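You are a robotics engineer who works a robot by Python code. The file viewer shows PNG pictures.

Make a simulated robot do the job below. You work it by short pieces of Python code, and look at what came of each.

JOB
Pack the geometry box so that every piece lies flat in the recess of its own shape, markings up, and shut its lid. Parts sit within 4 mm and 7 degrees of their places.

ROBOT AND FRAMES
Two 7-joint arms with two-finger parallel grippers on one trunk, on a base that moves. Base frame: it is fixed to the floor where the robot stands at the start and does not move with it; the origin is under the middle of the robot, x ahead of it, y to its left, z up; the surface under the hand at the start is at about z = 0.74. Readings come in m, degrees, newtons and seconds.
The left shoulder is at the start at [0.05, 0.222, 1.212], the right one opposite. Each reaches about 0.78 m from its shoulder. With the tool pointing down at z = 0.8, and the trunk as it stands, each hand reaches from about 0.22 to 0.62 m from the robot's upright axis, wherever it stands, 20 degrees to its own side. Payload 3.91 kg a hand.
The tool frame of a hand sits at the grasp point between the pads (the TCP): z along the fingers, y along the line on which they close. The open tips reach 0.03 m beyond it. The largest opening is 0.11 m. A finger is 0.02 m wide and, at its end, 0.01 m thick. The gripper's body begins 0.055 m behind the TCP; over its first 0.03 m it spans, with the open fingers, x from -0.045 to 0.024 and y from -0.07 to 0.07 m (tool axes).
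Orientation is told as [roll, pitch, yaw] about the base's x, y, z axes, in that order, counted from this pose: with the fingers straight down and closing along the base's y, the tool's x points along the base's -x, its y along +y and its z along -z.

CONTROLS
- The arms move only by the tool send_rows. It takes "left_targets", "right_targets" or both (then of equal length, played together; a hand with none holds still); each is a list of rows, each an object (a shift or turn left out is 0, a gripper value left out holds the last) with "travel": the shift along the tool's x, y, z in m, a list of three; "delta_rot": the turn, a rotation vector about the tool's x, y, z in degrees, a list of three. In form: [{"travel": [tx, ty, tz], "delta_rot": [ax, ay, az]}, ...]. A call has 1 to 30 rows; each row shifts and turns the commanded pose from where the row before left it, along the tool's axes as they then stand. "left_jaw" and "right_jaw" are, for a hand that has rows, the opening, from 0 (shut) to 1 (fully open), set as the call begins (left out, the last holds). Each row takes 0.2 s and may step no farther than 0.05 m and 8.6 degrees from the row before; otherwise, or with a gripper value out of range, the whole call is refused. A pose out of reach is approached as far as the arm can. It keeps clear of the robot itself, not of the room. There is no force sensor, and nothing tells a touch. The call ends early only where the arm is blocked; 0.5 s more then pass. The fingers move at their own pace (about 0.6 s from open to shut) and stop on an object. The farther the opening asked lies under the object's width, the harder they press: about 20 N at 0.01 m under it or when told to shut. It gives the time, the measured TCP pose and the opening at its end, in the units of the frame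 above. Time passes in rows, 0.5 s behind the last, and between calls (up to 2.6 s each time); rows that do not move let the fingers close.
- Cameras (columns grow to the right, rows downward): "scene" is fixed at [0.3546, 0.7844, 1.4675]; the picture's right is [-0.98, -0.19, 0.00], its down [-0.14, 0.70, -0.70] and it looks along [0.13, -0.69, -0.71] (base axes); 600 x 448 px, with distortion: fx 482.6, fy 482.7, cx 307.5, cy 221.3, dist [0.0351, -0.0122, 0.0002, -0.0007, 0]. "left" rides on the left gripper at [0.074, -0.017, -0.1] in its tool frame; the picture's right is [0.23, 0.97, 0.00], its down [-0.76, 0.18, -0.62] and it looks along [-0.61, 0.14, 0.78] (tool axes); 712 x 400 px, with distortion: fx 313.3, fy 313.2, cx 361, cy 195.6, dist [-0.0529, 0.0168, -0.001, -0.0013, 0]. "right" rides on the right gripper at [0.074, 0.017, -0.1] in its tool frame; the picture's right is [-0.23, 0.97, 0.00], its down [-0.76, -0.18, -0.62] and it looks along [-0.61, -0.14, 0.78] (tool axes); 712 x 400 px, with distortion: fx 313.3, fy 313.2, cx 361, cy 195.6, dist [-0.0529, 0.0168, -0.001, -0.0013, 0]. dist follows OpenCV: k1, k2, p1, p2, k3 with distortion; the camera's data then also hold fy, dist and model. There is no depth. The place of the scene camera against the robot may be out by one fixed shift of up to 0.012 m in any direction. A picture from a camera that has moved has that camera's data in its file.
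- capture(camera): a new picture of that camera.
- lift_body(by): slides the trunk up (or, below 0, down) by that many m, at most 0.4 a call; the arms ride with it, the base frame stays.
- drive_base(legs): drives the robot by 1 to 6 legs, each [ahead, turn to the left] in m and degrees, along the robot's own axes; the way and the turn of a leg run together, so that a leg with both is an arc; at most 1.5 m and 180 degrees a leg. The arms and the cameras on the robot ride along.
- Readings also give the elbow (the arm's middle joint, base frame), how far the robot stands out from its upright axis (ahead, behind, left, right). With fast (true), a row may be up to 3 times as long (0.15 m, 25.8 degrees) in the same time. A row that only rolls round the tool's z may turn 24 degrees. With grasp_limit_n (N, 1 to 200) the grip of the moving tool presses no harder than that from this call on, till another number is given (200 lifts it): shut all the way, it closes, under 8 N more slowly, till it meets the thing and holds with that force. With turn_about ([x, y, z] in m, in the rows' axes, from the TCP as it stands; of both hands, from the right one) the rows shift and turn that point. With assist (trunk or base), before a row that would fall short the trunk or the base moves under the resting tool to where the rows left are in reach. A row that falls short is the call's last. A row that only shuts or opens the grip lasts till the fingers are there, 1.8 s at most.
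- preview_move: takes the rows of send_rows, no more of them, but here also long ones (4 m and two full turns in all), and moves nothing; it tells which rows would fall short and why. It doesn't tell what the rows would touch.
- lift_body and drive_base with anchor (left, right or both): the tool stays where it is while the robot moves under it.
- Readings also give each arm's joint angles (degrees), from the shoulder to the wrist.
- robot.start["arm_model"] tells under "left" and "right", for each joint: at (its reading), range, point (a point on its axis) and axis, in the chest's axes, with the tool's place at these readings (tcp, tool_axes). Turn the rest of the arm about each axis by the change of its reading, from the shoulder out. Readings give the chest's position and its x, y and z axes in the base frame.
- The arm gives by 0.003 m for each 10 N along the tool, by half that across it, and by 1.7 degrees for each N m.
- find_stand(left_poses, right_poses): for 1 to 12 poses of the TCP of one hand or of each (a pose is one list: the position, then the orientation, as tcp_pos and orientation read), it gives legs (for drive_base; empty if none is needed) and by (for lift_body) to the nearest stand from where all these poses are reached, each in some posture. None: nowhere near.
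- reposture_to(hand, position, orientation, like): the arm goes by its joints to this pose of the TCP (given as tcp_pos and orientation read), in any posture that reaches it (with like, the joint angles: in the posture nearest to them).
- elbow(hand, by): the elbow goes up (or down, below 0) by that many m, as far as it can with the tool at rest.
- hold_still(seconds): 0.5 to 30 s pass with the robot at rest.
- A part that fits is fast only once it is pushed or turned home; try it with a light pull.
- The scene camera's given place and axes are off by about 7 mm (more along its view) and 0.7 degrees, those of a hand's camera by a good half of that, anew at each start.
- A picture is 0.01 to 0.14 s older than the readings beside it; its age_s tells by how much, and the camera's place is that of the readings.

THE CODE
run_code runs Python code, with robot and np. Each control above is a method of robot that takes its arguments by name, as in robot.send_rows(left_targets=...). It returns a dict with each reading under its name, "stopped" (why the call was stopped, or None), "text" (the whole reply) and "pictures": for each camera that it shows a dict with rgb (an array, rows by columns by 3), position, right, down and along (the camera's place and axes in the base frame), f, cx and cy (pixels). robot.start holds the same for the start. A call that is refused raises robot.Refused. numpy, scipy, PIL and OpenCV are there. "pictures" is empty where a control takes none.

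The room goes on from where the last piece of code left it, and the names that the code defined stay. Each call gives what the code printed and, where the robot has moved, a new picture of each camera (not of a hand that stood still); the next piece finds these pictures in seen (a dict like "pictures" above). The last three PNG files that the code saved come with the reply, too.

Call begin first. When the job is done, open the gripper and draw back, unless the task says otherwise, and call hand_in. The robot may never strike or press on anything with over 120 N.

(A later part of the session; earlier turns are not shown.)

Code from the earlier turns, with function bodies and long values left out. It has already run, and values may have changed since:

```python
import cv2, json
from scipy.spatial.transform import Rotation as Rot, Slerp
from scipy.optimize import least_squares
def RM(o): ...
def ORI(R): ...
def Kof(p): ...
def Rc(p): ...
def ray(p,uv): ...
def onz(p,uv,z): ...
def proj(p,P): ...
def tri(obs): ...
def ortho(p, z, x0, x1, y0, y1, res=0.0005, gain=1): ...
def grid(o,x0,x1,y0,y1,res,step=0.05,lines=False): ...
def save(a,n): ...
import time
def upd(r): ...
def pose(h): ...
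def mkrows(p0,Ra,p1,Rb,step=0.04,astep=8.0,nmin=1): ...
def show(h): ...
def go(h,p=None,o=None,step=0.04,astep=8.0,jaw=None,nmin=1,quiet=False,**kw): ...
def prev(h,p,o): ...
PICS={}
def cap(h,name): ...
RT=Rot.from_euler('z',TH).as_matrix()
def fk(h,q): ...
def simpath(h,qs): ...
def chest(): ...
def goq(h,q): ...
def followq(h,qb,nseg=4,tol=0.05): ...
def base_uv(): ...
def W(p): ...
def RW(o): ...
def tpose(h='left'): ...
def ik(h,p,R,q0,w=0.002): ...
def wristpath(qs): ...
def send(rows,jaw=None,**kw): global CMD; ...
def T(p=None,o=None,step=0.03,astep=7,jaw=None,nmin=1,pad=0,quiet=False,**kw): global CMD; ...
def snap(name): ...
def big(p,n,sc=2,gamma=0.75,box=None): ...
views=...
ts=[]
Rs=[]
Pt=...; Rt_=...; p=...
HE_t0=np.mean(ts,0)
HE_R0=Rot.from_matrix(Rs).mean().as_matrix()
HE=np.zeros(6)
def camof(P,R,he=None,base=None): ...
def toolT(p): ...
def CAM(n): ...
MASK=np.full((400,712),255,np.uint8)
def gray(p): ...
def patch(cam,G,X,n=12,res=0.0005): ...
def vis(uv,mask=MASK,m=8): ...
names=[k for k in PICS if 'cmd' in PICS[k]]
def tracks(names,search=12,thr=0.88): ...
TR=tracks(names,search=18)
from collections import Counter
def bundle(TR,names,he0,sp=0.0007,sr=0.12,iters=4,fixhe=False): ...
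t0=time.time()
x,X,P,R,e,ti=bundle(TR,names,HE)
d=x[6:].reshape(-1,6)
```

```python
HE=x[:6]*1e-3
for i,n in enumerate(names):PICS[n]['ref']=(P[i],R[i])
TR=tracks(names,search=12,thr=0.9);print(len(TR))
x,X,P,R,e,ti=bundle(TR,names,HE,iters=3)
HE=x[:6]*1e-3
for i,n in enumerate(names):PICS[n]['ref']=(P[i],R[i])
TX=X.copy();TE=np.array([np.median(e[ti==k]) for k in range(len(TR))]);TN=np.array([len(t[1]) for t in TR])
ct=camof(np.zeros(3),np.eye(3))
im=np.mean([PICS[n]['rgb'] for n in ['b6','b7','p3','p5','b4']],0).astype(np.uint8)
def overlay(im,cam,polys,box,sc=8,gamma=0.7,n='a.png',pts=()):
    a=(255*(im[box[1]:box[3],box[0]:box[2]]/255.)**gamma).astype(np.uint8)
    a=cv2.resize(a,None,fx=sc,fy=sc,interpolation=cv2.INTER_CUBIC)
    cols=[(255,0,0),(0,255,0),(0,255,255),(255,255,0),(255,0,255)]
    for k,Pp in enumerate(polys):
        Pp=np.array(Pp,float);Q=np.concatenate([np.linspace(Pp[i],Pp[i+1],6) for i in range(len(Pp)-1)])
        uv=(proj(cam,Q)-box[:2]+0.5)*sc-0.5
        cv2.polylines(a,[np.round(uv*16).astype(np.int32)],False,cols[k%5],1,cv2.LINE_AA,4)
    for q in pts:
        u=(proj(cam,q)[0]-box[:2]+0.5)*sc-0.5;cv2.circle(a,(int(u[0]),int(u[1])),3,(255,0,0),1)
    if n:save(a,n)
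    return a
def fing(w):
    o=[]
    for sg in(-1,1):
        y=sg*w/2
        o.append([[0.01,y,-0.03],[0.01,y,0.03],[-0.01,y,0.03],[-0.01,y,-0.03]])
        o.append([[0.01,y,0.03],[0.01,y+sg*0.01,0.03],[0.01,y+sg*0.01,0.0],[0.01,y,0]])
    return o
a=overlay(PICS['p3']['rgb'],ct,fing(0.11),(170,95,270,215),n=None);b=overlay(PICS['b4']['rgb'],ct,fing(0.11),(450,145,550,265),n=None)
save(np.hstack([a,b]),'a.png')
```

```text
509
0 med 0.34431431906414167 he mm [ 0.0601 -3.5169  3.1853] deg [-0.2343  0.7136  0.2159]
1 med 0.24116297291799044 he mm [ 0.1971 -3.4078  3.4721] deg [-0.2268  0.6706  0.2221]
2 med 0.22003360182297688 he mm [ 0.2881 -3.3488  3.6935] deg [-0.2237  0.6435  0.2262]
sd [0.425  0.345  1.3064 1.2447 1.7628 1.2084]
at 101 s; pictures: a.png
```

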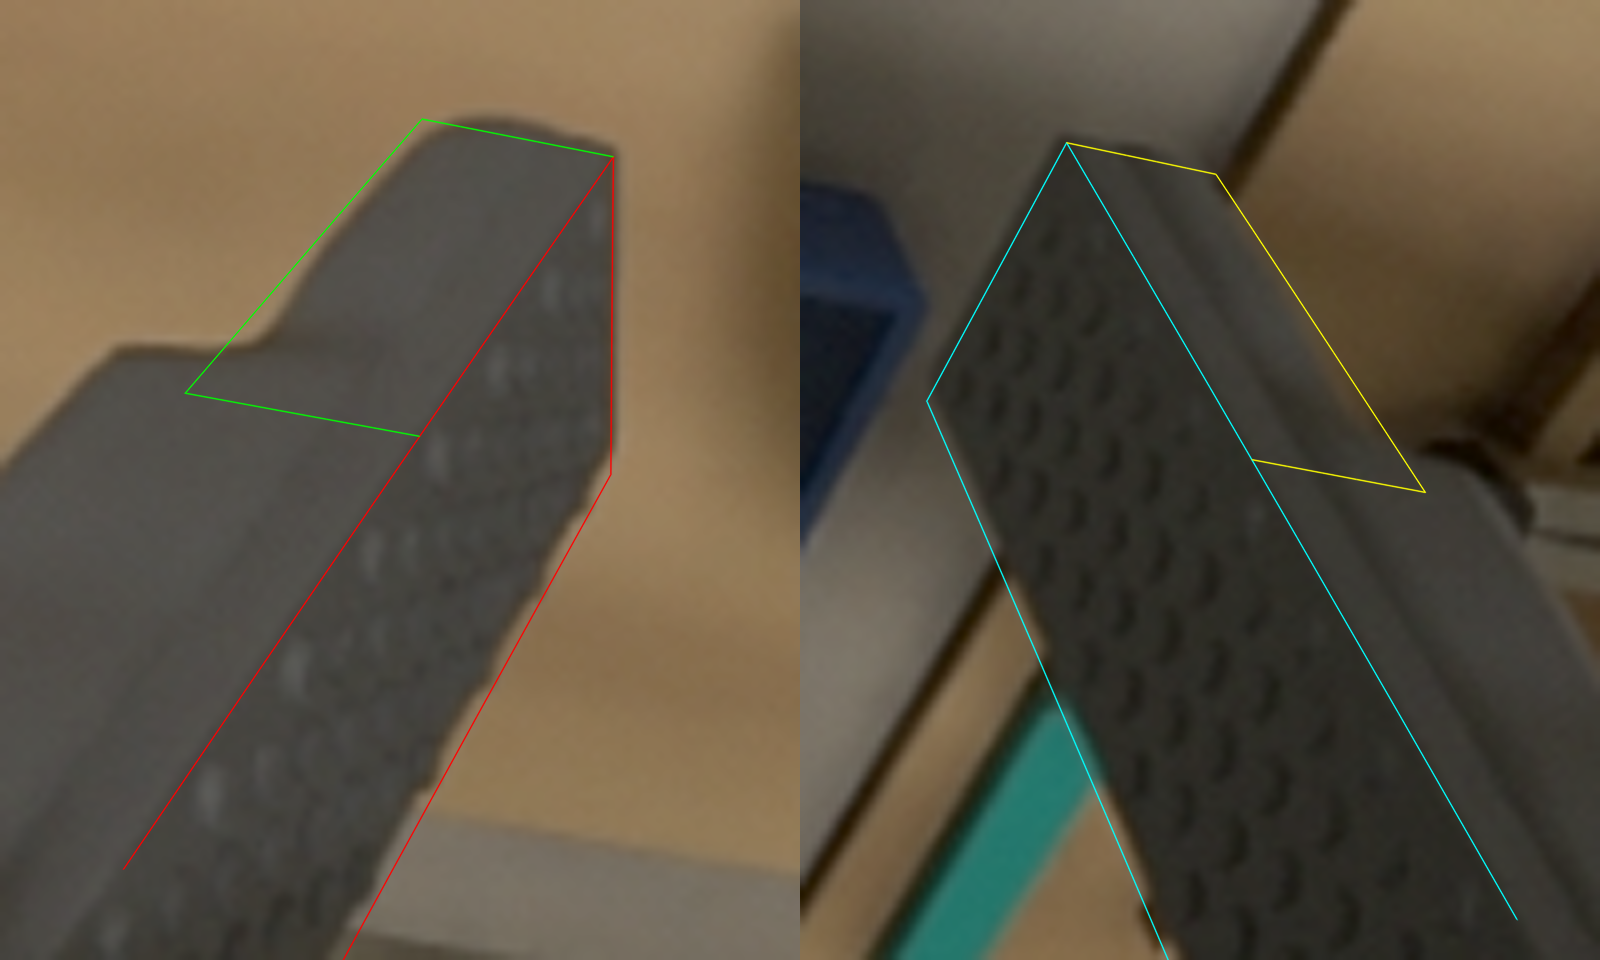

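```python
def orth(cam,z,x0,x1,y0,y1,res,mask=MASK):
    xs=x1-res*np.arange(int(round((x1-x0)/res)));ys=y1-res*np.arange(int(round((y1-y0)/res)))
    X,Y=np.meshgrid(xs,ys,indexing='ij');Z=z(X,Y) if callable(z) else np.full(X.shape,z)
    Pp=np.c_[X.ravel(),Y.ravel(),Z.ravel()]
    uv=proj(cam,Pp).reshape(len(xs),len(ys),2).astype(np.float32)
    D=Pp-cam['position'];dist=np.linalg.norm(D,axis=1);ok=((D@cam['along'])/dist>0.5).reshape(X.shape)
    o=cv2.remap(cam['rgb'],uv[...,0],uv[...,1],cv2.INTER_CUBIC)
    m=cv2.remap(mask,uv[...,0],uv[...,1],cv2.INTER_NEAREST)>0
    return o,m&ok,(-D[:,2]/dist).reshape(X.shape),dist.reshape(X.shape)
def mosaic(ns,z,x0,x1,y0,y1,res,pw=6,gamma=0.7):
    S_=0;Wt=1e-12
    for n in ns:
        o,m,cz,d=orth(CAM(n),z,x0,x1,y0,y1,res)
        w=np.minimum(cv2.distanceTransform(np.pad(m,20,mode='edge').astype(np.uint8),cv2.DIST_L2,3)[20:-20,20:-20]*res/0.01,1)*cz**pw*(0.15/d)**4
        S_=S_+o*w[...,None];Wt=Wt+w
    return (255*np.clip(S_/Wt[...,None]/255,0,1)**gamma).astype(np.uint8)
bn=[n for n in names if n[0]=='b']
ext=(0.635,0.80,-0.375,-0.11);res=0.00017
o=mosaic(bn,0.757,*ext,res,gamma=0.6)
o=grid(o,*ext,res,0.02)
done=[]
for Xk,ek,nk in sorted(zip(TX,TE,TN),key=lambda t:-t[2]):
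    if ek<0.35 and nk>=4 and ext[0]<Xk[0]<ext[1] and ext[2]<Xk[1]<ext[3] and all(np.linalg.norm(Xk[:2]-q[:2])>0.004 for q in done):
        done.append(Xk);u=(int((ext[3]-Xk[1])/res),int((ext[1]-Xk[0])/res));cv2.circle(o,u,2,(255,0,0),-1);cv2.putText(o,'%.1f'%(Xk[2]*1000-700),(u[0]+3,u[1]-3),0,0.45,(255,255,0),1)
save(o,'a.png')
```

```text
at 101 s; pictures: a.png
```

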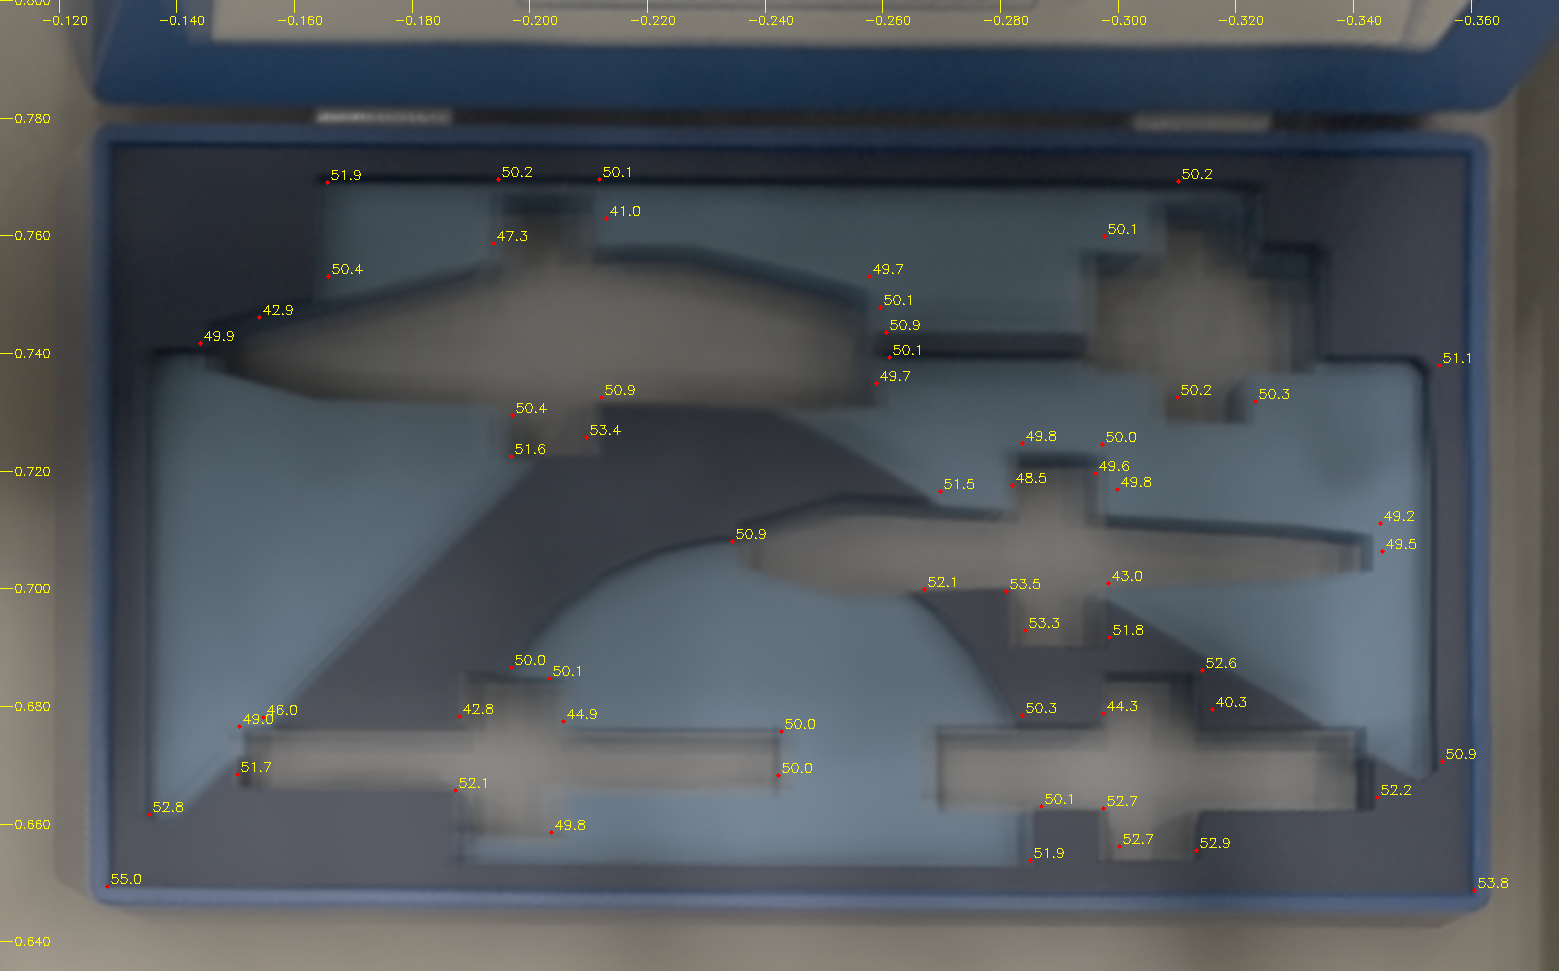

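```python
def annot(o,ext,res,dmin=0.004,nmin=3):
    done=[]
    for Xk,ek,nk in sorted(zip(TX,TE,TN),key=lambda t:-t[2]):
        if ek<0.35 and nk>=nmin and ext[0]<Xk[0]<ext[1] and ext[2]<Xk[1]<ext[3] and all(np.linalg.norm(Xk[:2]-q[:2])>dmin for q in done):
            done.append(Xk);u=(int((ext[3]-Xk[1])/res),int((ext[1]-Xk[0])/res));cv2.circle(o,u,2,(255,0,0),-1);cv2.putText(o,'%.1f'%(Xk[2]*1000-700),(u[0]+3,u[1]-3),0,0.45,(255,255,0),1)
    return o
ext=(0.64,0.79,-0.37,-0.12);res=1/6000
o=mosaic(bn,0.750,*ext,res,gamma=0.6);o=np.clip((o.astype(float)-40)*1.9,0,255).astype(np.uint8);BOX50=o;save(grid(o,*ext,res,0.02),'a.png')
o=mosaic(bn,0.753,*ext,res,gamma=0.6);o=np.clip((o.astype(float)-40)*1.9,0,255).astype(np.uint8);BOX53=o;save(grid(o,*ext,res,0.02),'b.png')
ext=(0.46,0.82,-0.12,0.26);res=0.0003
o=mosaic([n for n in names if n[0]=='p'],0.747,*ext,res);save(annot(grid(o,*ext,res,0.02),ext,res),'c.png')
```

```text
at 101 s; pictures: a.png, b.png, c.png
```

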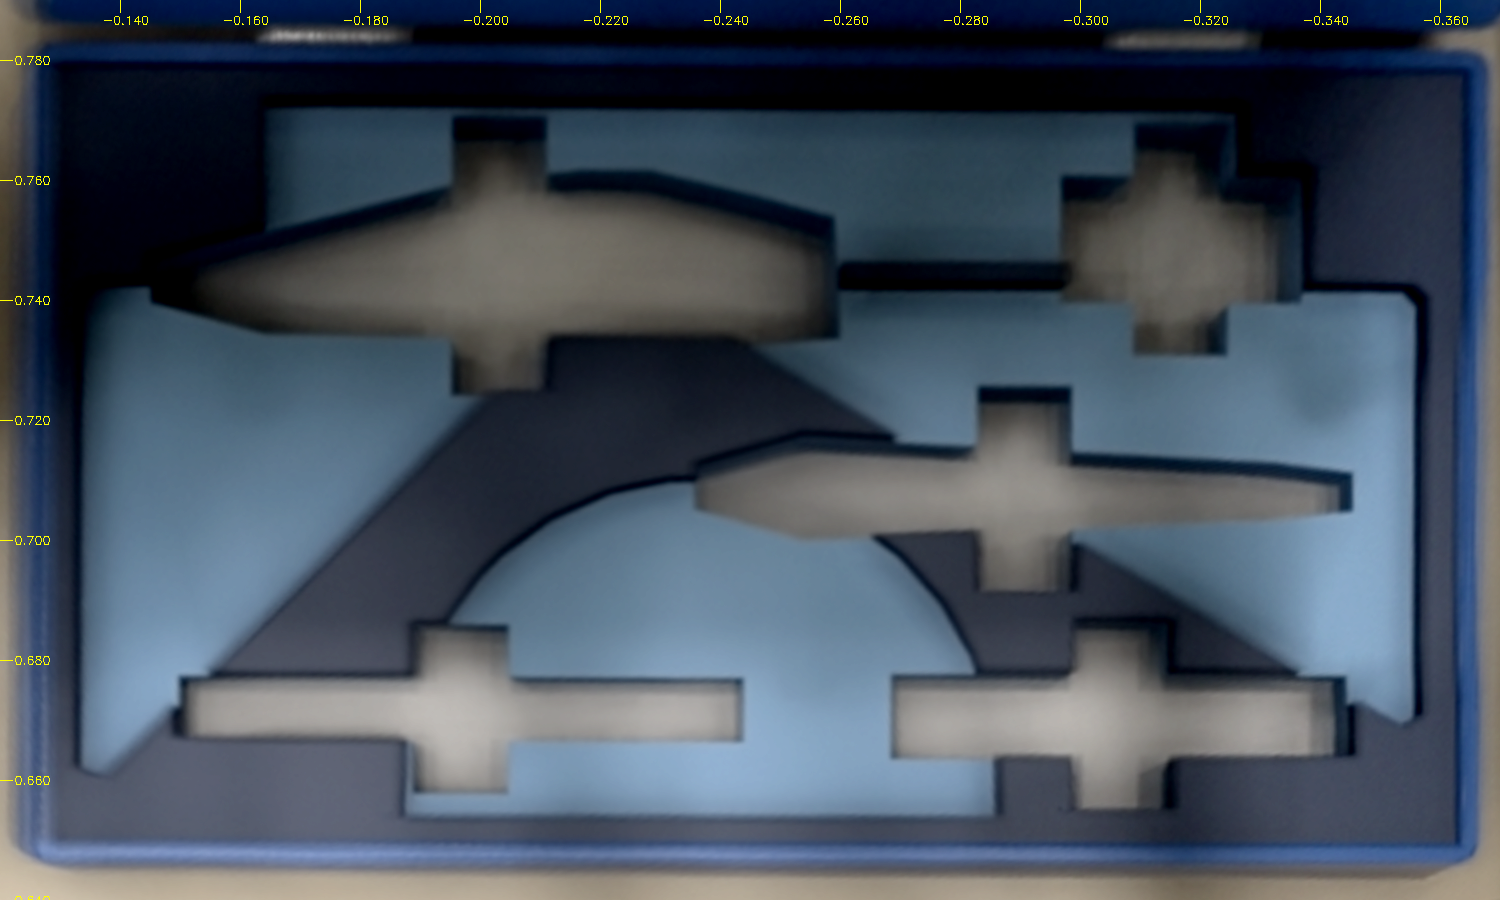

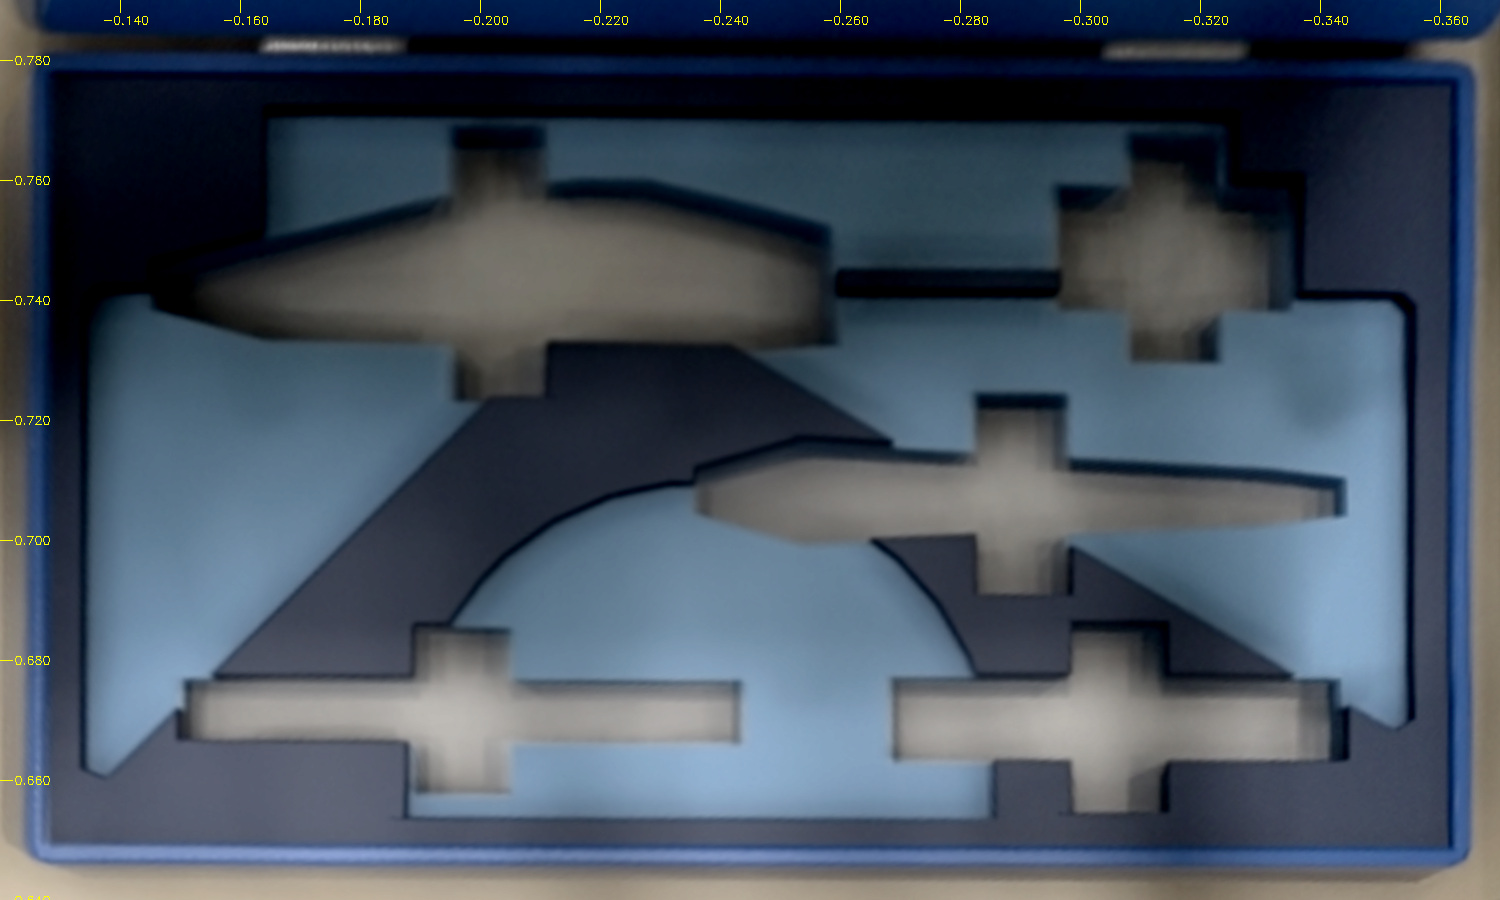

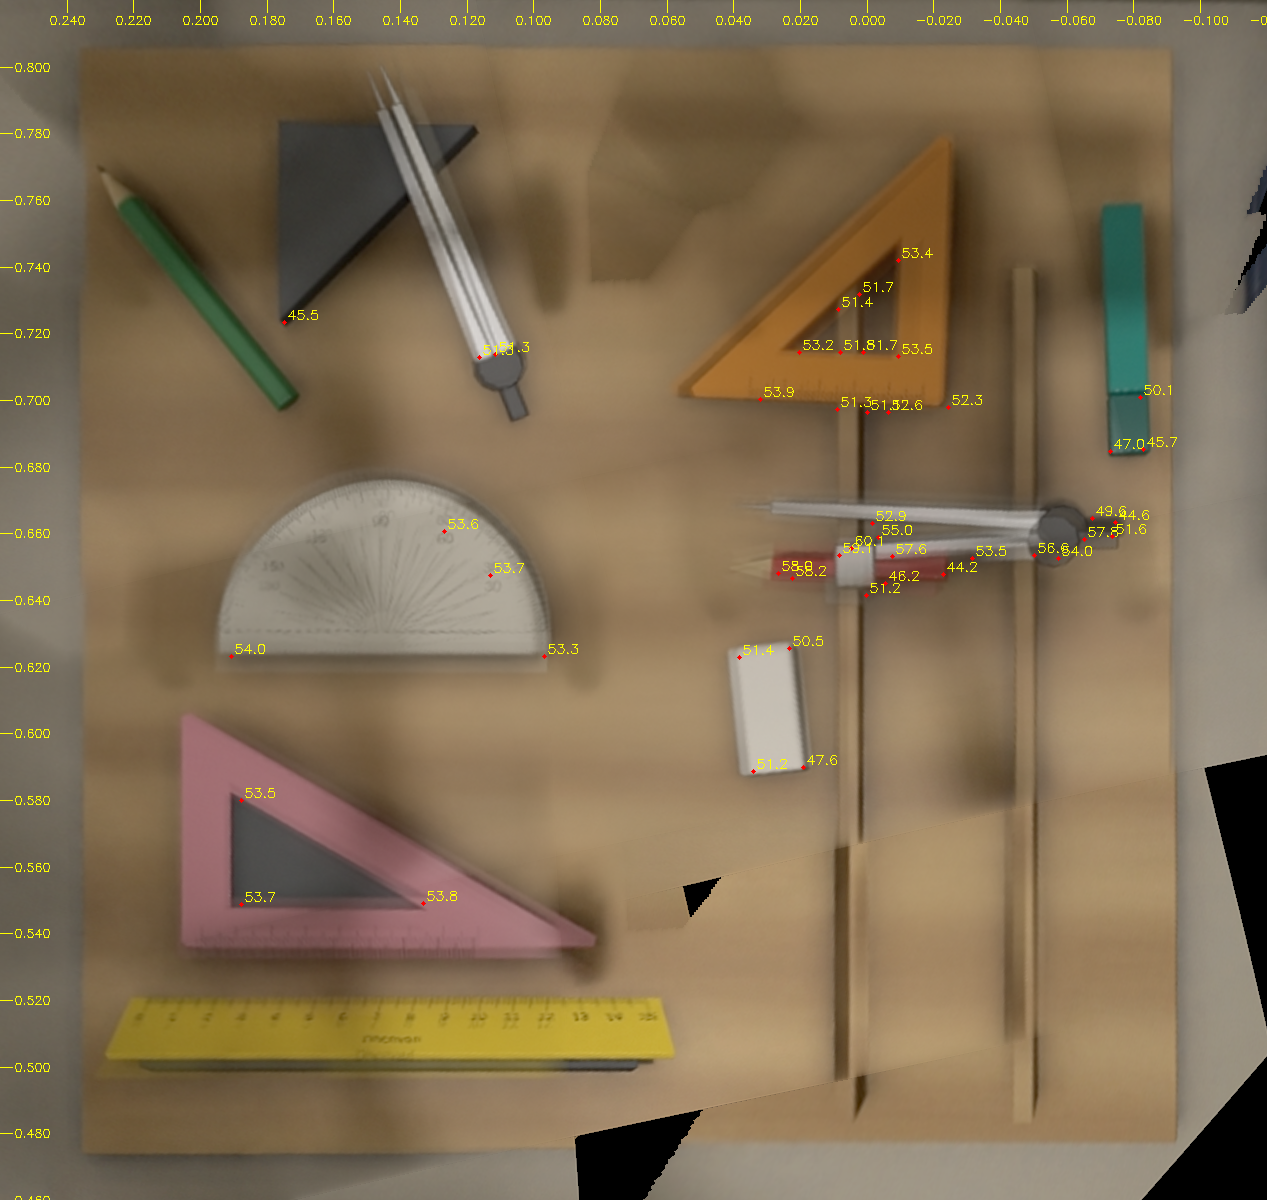

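```python
def tri2(obs,sc=2):
    X,e=tri([(CAM(n),(np.array(uv)+0.5)/sc-0.5) for n,uv in obs]);return X,np.round(np.abs(e).max(),1)
print(tri2([('b7',(1164,4)),('b13',(877,470)),('b16',(757,444)),('b6',(1037,252))]))
print(tri2([('b7',(1005,287)),('b13',(662,434)),('b16',(589,414))]))
print(tri2([('b6',(1228,377)),('b7',(1410,212))]))
print(tri2([('b6',(1200,435)),('b7',(1335,293))]))
big(PICS['p6'],'a.png');big(PICS['p7'],'b.png');big(PICS['b5'],'c.png')
```

```text
(array([ 0.788 , -0.1986,  0.7754]), np.float64(0.9))
(array([ 0.7874, -0.2781,  0.775 ]), np.float64(0.6))
(array([ 0.8213, -0.2204,  0.8341]), np.float64(0.2))
(array([ 0.8183, -0.2379,  0.8365]), np.float64(0.1))
at 101 s; pictures: a.png, b.png, c.png
```

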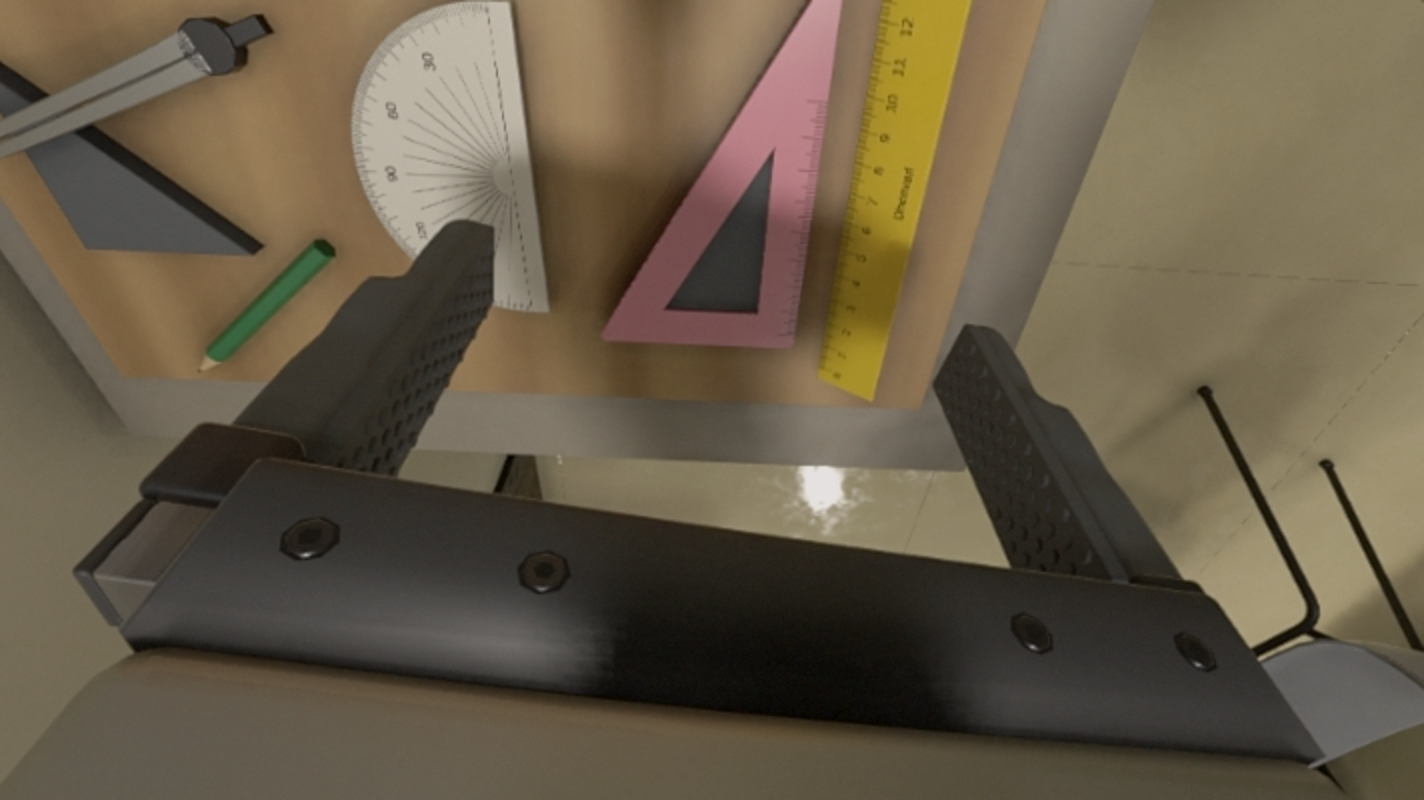

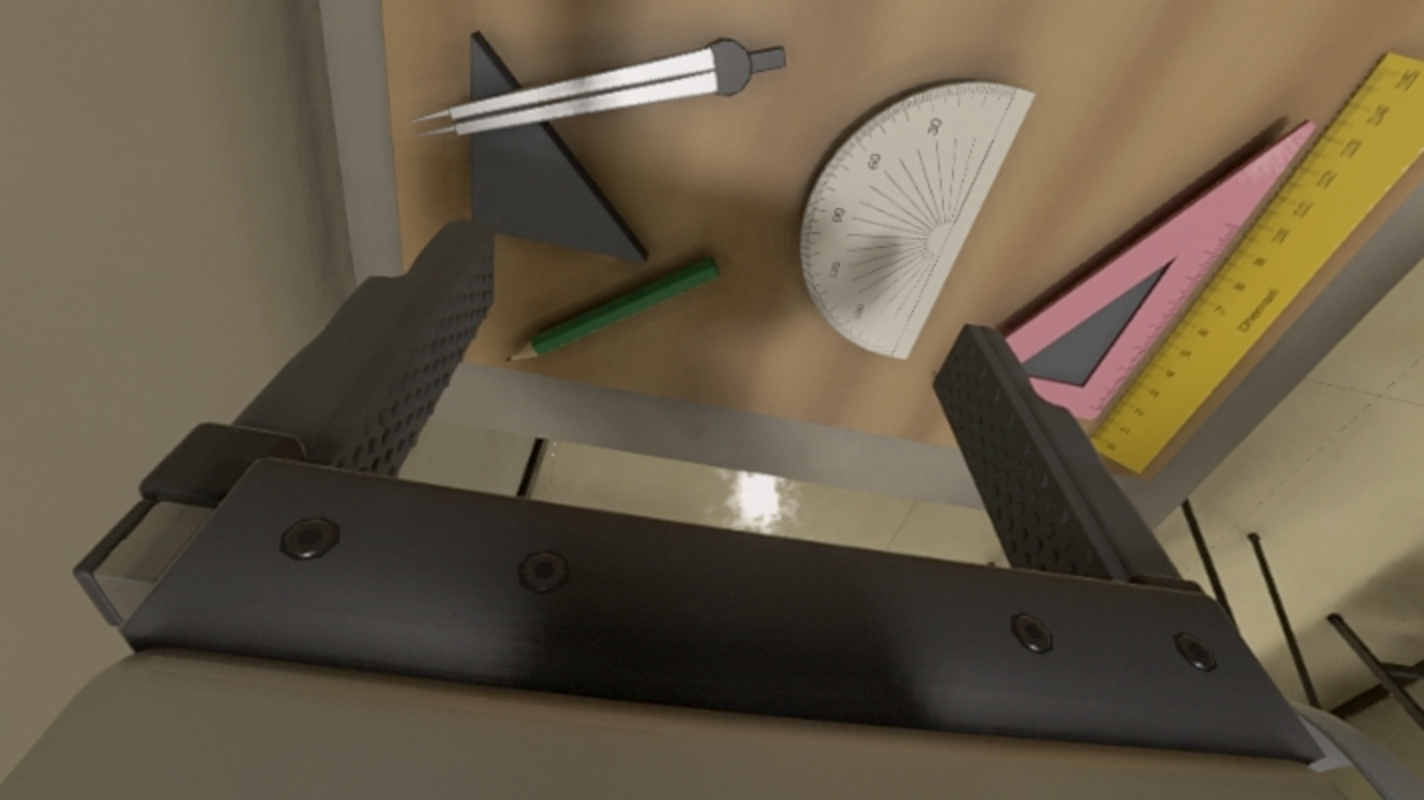

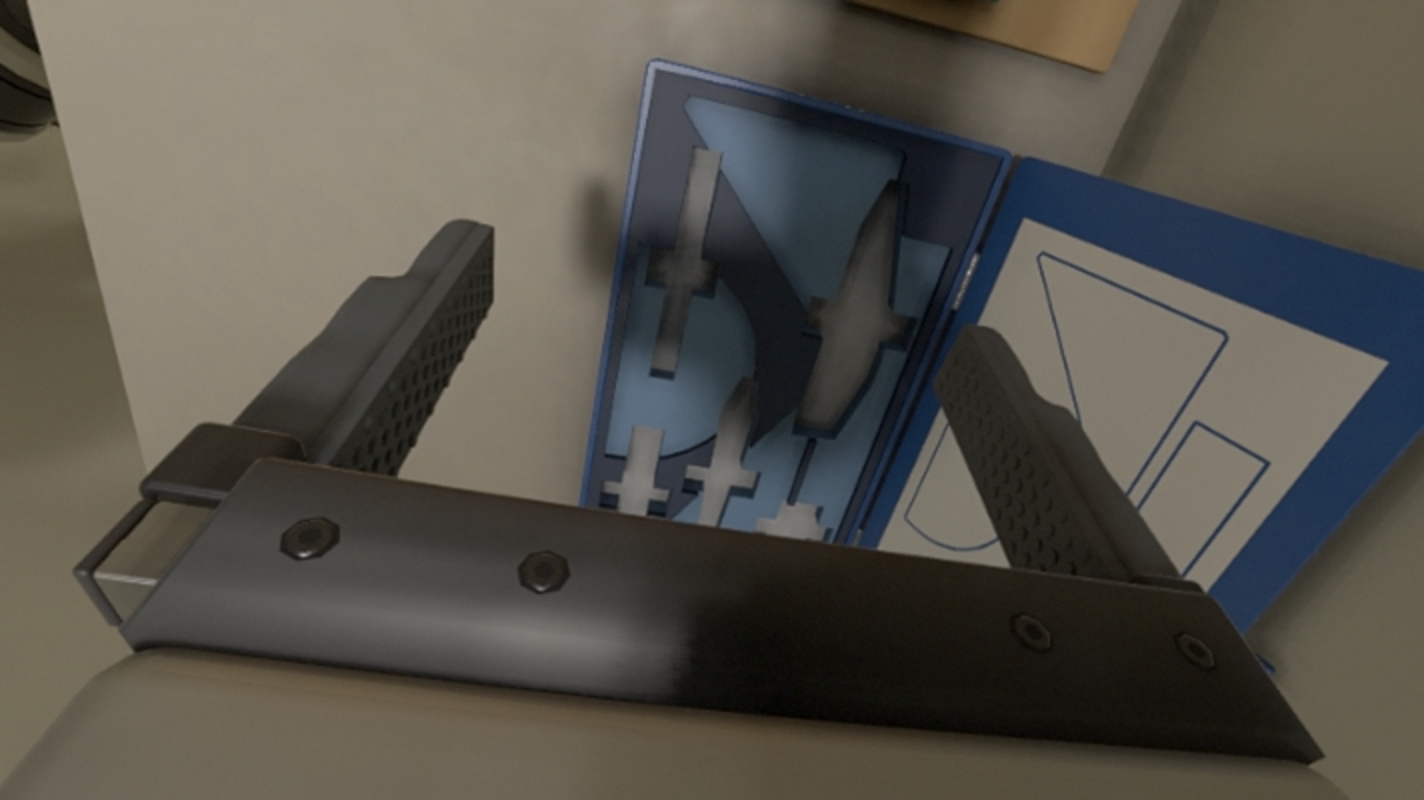

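```python
def gmask(w):
    m=np.full((400,712),255,np.uint8);ct=camof(np.zeros(3),np.eye(3))
    cv2.fillPoly(m,[np.array([(0,400),(0,360),(30,285),(60,240),(98,206),(135,208),(160,226),(560,283),(610,290),(668,378),(712,400)],np.int32)],0)
    for sg in(-1,1):
        Pp=[[x,sg*(w/2+t),z] for x in(-0.012,0.012) for t,z in[(-0.001,0.032),(0.011,0.032),(0.017,0.003),(0.022,-0.05),(-0.001,-0.05)]]
        cv2.fillConvexPoly(m,cv2.convexHull(proj(ct,Pp).astype(np.int32)),0)
    return m
def subpix(Rm):
    i,j=np.unravel_index(Rm.argmax(),Rm.shape)
    if min(i,j)==0 or i==Rm.shape[0]-1 or j==Rm.shape[1]-1:return None
    di=0.5*(Rm[i-1,j]-Rm[i+1,j])/(Rm[i-1,j]-2*Rm[i,j]+Rm[i+1,j]);dj=0.5*(Rm[i,j-1]-Rm[i,j+1])/(Rm[i,j-1]-2*Rm[i,j]+Rm[i,j+1])
    return i+di,j+dj,Rm[i,j]
GS={}
def G_(n):
    if n not in GS: GS[n]=np.log(gray(PICS[n])+10)
    return GS[n]
REFC={n:CAM(n) for n in names}
def localize(n,sel=None,search=8,thr=0.85,store=True,quiet=False):
    p=PICS[n];P0,R0_=toolT(p);P,R=P0,R0_;GS.pop(n,None);m=gmask(p['w'])
    for it in range(2):
        cam=camof(P,R,base=p);obs=[]
        for k,(Xk,tr) in enumerate(zip(TX,TR)):
            if TE[k]>0.4 or TN[k]<3 or (sel is not None and not sel(Xk)):continue
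            d=Xk-cam['position'];d/=np.linalg.norm(d)
            if d@cam['along']<0.55 or d[2]>-0.45:continue
            u=proj(cam,Xk)[0]
            if not vis(u,m,10):continue
            def sim(o):
                e=Xk-REFC[o[0]]['position'];return e@d/np.linalg.norm(e)
            rn,ru=max(tr[1],key=sim)
            Xr=onz(REFC[rn],ru,Xk[2])[0]
            if np.linalg.norm(Xr-Xk)>0.0008:continue
            Tm=patch(REFC[rn],G_(rn),Xr,8);I=patch(cam,G_(n),Xk,8+search);sp=subpix(cv2.matchTemplate(I,Tm,cv2.TM_CCOEFF_NORMED))
            if sp is None or sp[2]<thr:continue
            obs.append((Xk,proj(cam,Xk+np.array([sp[0]-search,sp[1]-search,0])*0.0005)[0]))
        if len(obs)<4:
            print('few features',len(obs));return None
        Xs=np.array([o[0] for o in obs]);U=np.array([o[1] for o in obs])
        def mk(x):return P0+x[:3]*1e-3,Rot.from_rotvec(np.radians(x[3:])).as_matrix()@R0_
        w=np.ones(len(U));x=np.zeros(6)
        for _ in range(6):
            f=lambda x:np.r_[((proj(camof(*mk(x),base=p),Xs)-U)*w[:,None]).ravel()/0.8,x[:3]/2.0,x[3:]/0.15]
            x=least_squares(f,x).x;e=np.linalg.norm(proj(camof(*mk(x),base=p),Xs)-U,axis=1);w=1/(1+(e/max(0.6,1.5*np.median(e)))**2)**0.75
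        P,R=mk(x)
    if store:p['ref']=(P,R)
    if not quiet:print('loc',n,'n',len(U),'med %.2f'%np.median(e),'tcp',P,'vs cmd mm',np.round(x[:3],1),'rot',np.round(x[3:],2),'ori',np.round(ORI(R),1))
    return P,R
ct=camof(np.zeros(3),np.eye(3))
print('rail corners in tool frame',onz(ct,[(130,229),(607,298),(64,322),(661,379),(38,286)],-0.055))
T([0.60,0.07,0.84],[0,0,0],jaw=0)
for z in(0.785,0.778,0.776,0.775,0.774,0.773,0.772,0.771):
    T([0.60,0.07,z],step=0.015,pad=1);snap('t');localize('t')
T([0.60,0.07,0.80])
```

```text
rail corners in tool frame [[ 0.0251 -0.0528 -0.055 ]
 [ 0.0248  0.0513 -0.055 ]
 [-0.0143 -0.0773 -0.055 ]
 [-0.0131  0.1054 -0.055 ]
 [ 0.0012 -0.0775 -0.055 ]]
T [0.6007 0.0712 0.8387] [-0.2 -0.2  0. ] err [ 0.7  1.2 -1.3] [-0.2 -0.2 -0. ] w 0.0 j [44, 114, -91, 136, 67, -47, 83]
T [0.6001 0.0702 0.7819] [ 0.  -0.1  0.1] err [ 0.1  0.2 -3.1] [ 0.  -0.1  0.1] w 0.0 j [41, 104, -98, 129, 56, -41, 91]
loc t n 22 med 0.42 tcp [0.6006 0.0719 0.7835] vs cmd mm [ 0.6  1.9 -1.5] rot [-0.   -0.04  0.01] ori [-0.  -0.1  0.1]
T [0.6017 0.0718 0.7764] [ 0.  -0.1  0.1] err [ 1.7  1.8 -1.6] [ 0.  -0.1  0.1] w 0.0 j [41, 103, -98, 128, 55, -41, 92]
loc t n 22 med 0.79 tcp [0.6002 0.0717 0.7777] vs cmd mm [ 0.2  1.7 -0.3] rot [-0.09 -0.06 -0.02] ori [-0.1 -0.2  0.1]
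T [0.6014 0.0714 0.776 ] [ 0.1 -0.2  0.1] err [1.4 1.4 0. ] [ 0.1 -0.2  0.1] w 0.0 j [41, 103, -98, 128, 55, -41, 92]
loc t n 21 med 0.47 tcp [0.6002 0.0712 0.7772] vs cmd mm [0.2 1.2 1.2] rot [ 0.   -0.04  0.04] ori [ 0.1 -0.2  0.1]
T [0.6011 0.0705 0.7754] [ 0.1 -0.2  0.1] err [1.1 0.5 0.4] [ 0.1 -0.2  0.1] w 0.0 j [41, 103, -98, 128, 55, -41, 92]
loc t n 21 med 0.50 tcp [0.6001 0.0712 0.7773] vs cmd mm [0.1 1.2 2.3] rot [ 0.   -0.04 -0.  ] ori [ 0.1 -0.2  0.1]
T [0.6011 0.0705 0.7754] [ 0.2 -0.3  0. ] err [1.1 0.5 1.4] [ 0.2 -0.3  0. ] w 0.0 j [41, 103, -98, 128, 55, -41, 92]
loc t n 20 med 0.40 tcp [0.6    0.0713 0.777 ] vs cmd mm [-0.   1.3  3. ] rot [ 0.01 -0.03  0.04] ori [ 0.2 -0.3  0. ]
T [0.6012 0.0704 0.7754] [ 0.2 -0.2  0. ] err [1.2 0.4 2.4] [ 0.2 -0.2  0. ] w 0.0 j [41, 103, -98, 128, 55, -41, 92]
loc t n 19 med 0.40 tcp [0.6    0.0713 0.777 ] vs cmd mm [0.  1.3 4. ] rot [ 0.02 -0.03  0.03] ori [ 0.2 -0.2  0. ]
T [0.6011 0.0705 0.7754] [ 0.2 -0.3  0. ] err [1.1 0.5 3.4] [ 0.2 -0.3  0. ] w 0.0 j [41, 103, -98, 128, 55, -41, 92]
loc t n 7 med 0.65 tcp [0.6016 0.0711 0.7746] vs cmd mm [1.6 1.1 2.6] rot [-0.01 -0.01  0.02] ori [ 0.2 -0.3  0. ]
T [0.6011 0.0705 0.7754] [ 0.2 -0.3  0. ] err [1.1 0.5 4.4] [ 0.2 -0.3  0. ] w 0.0 j [41, 103, -98, 128, 55, -41, 92]
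few features 3
T [0.6004 0.0696 0.7974] [ 0.1 -0.1  0.1] err [ 0.4 -0.4 -2.6] [ 0.1 -0.1  0.1] w 0.0 j [41, 107, -96, 131, 58, -43, 90]
at 110 s; pictures: scene, left
```

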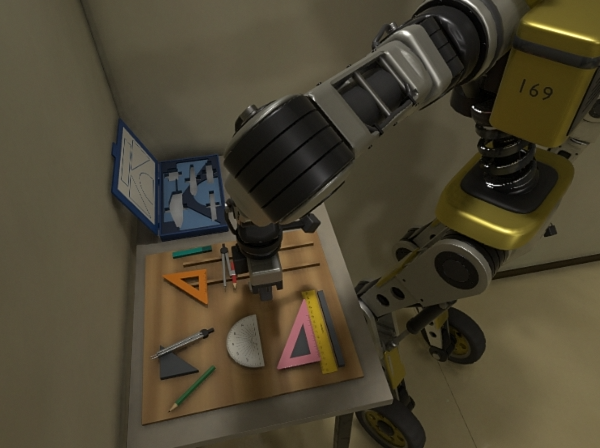

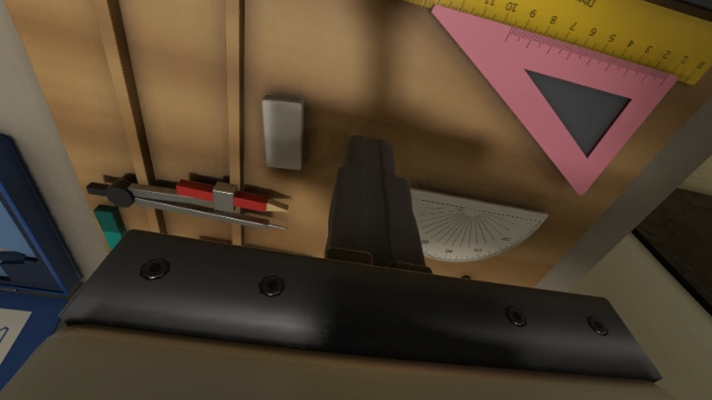

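```python
p=snap('t2');localize('t2')
# board corners
print(tri2([('p1',(514,428)),('b16',(928,463)),('b5',(1102,71)),('b13',(1098,443))]))
print(tri2([('p3',(893,465)),('p6',(123,375))]))
print(tri2([('p5',(1090,112)),('p6',(921,407))]))
print('ruler',tri2([('p5',(1026,203)),('p6',(873,400)),('p7',(1141,472))]),tri2([('p5',(980,250)),('p6',(818,376))]))
print('pad',tri2([('p3',(765,395)),('p6',(87,248))]),tri2([('p3',(808,243)),('p6',(256,253)),('p7',(643,261))]))
a=overlay(p['rgb'],ct,fing(0.0),(320,115,420,235),n=None,gamma=0.5)
save(a,'a.png')
# plane sweep on the wood grain
for z in(0.740,0.742,0.744,0.746,0.748):
    ex=(0.68,0.70,0.04,0.09)
    print(z,[tuple(np.round(onz(CAM(n),(np.array(uv)+0.5)/2-0.5,z)[0,:2],4)) for n,uv in [('p1',(514,428)),('b16',(928,463)),('b5',(1102,71))]])
```

```text
loc t2 n 26 med 0.62 tcp [0.5999 0.0704 0.798 ] vs cmd mm [-0.1  0.4 -2. ] rot [ 0.01 -0.02  0.  ] ori [ 0.1 -0.1  0.1]
(array([ 0.7955, -0.0925,  0.7495]), np.float64(19.5))
(array([0.8085, 0.2383, 0.7417]), np.float64(0.4))
(array([0.474 , 0.2361, 0.7437]), np.float64(0.0))
ruler (array([0.5006, 0.2207, 0.7597]), np.float64(0.3)) (array([0.5204, 0.221 , 0.7454]), np.float64(0.1))
pad (array([0.7814, 0.1761, 0.7499]), np.float64(0.8)) (array([0.7242, 0.176 , 0.748 ]), np.float64(0.6))
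0.74 [(np.float64(0.8114), np.float64(-0.0923)), (np.float64(0.8082), np.float64(-0.0898)), (np.float64(0.8084), np.float64(-0.0916))]
0.742 [(np.float64(0.8098), np.float64(-0.0919)), (np.float64(0.8068), np.float64(-0.091)), (np.float64(0.8072), np.float64(-0.0919))]
0.744 [(np.float64(0.8082), np.float64(-0.0914)), (np.float64(0.8054), np.float64(-0.0923)), (np.float64(0.806), np.float64(-0.0921))]
0.746 [(np.float64(0.8066), np.float64(-0.091)), (np.float64(0.8039), np.float64(-0.0935)), (np.float64(0.8048), np.float64(-0.0924))]
0.748 [(np.float64(0.805), np.float64(-0.0906)), (np.float64(0.8025), np.float64(-0.0947)), (np.float64(0.8036), np.float64(-0.0927))]
at 110 s; pictures: a.png
```

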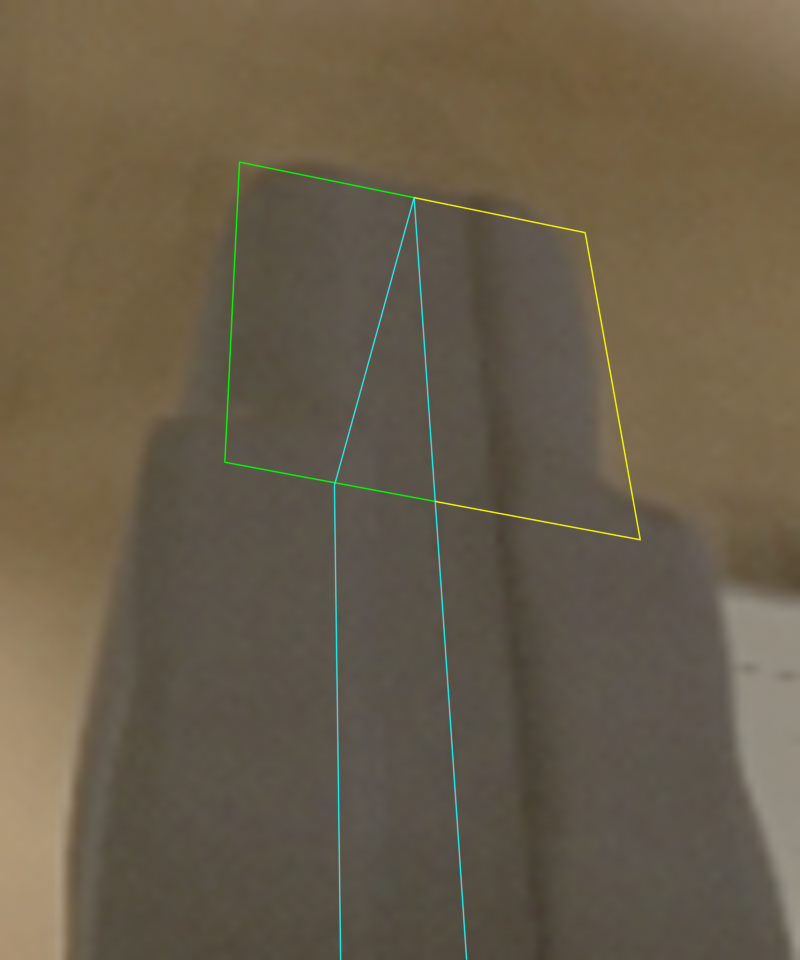

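```python
def multi(ns,z,ext,res=1/6000,step=0.01,gamma=0.65):
    out=[]
    for n in ns:
        o,m,_,_=orth(CAM(n),z,*ext,res);o=(255*(o/255.)**gamma).astype(np.uint8);o=grid(o,*ext,res,step)
        cv2.putText(o,n,(o.shape[1]-50,o.shape[0]-8),0,0.6,(255,255,255),1);out.append(o)
    return out
save(np.hstack(multi(['p1','p0','b11','b15','b16','b9'],0.7495,(0.675,0.77,-0.10,-0.06))),'a.png')
save(np.hstack(multi(['p2','p0','p8','t2','b16'],0.751,(0.575,0.64,0.005,0.055))),'b.png')
save(np.hstack(multi(['p3','p7'],0.748,(0.685,0.815,0.10,0.24))),'c.png')
```

```text
at 110 s; pictures: a.png, b.png, c.png
```

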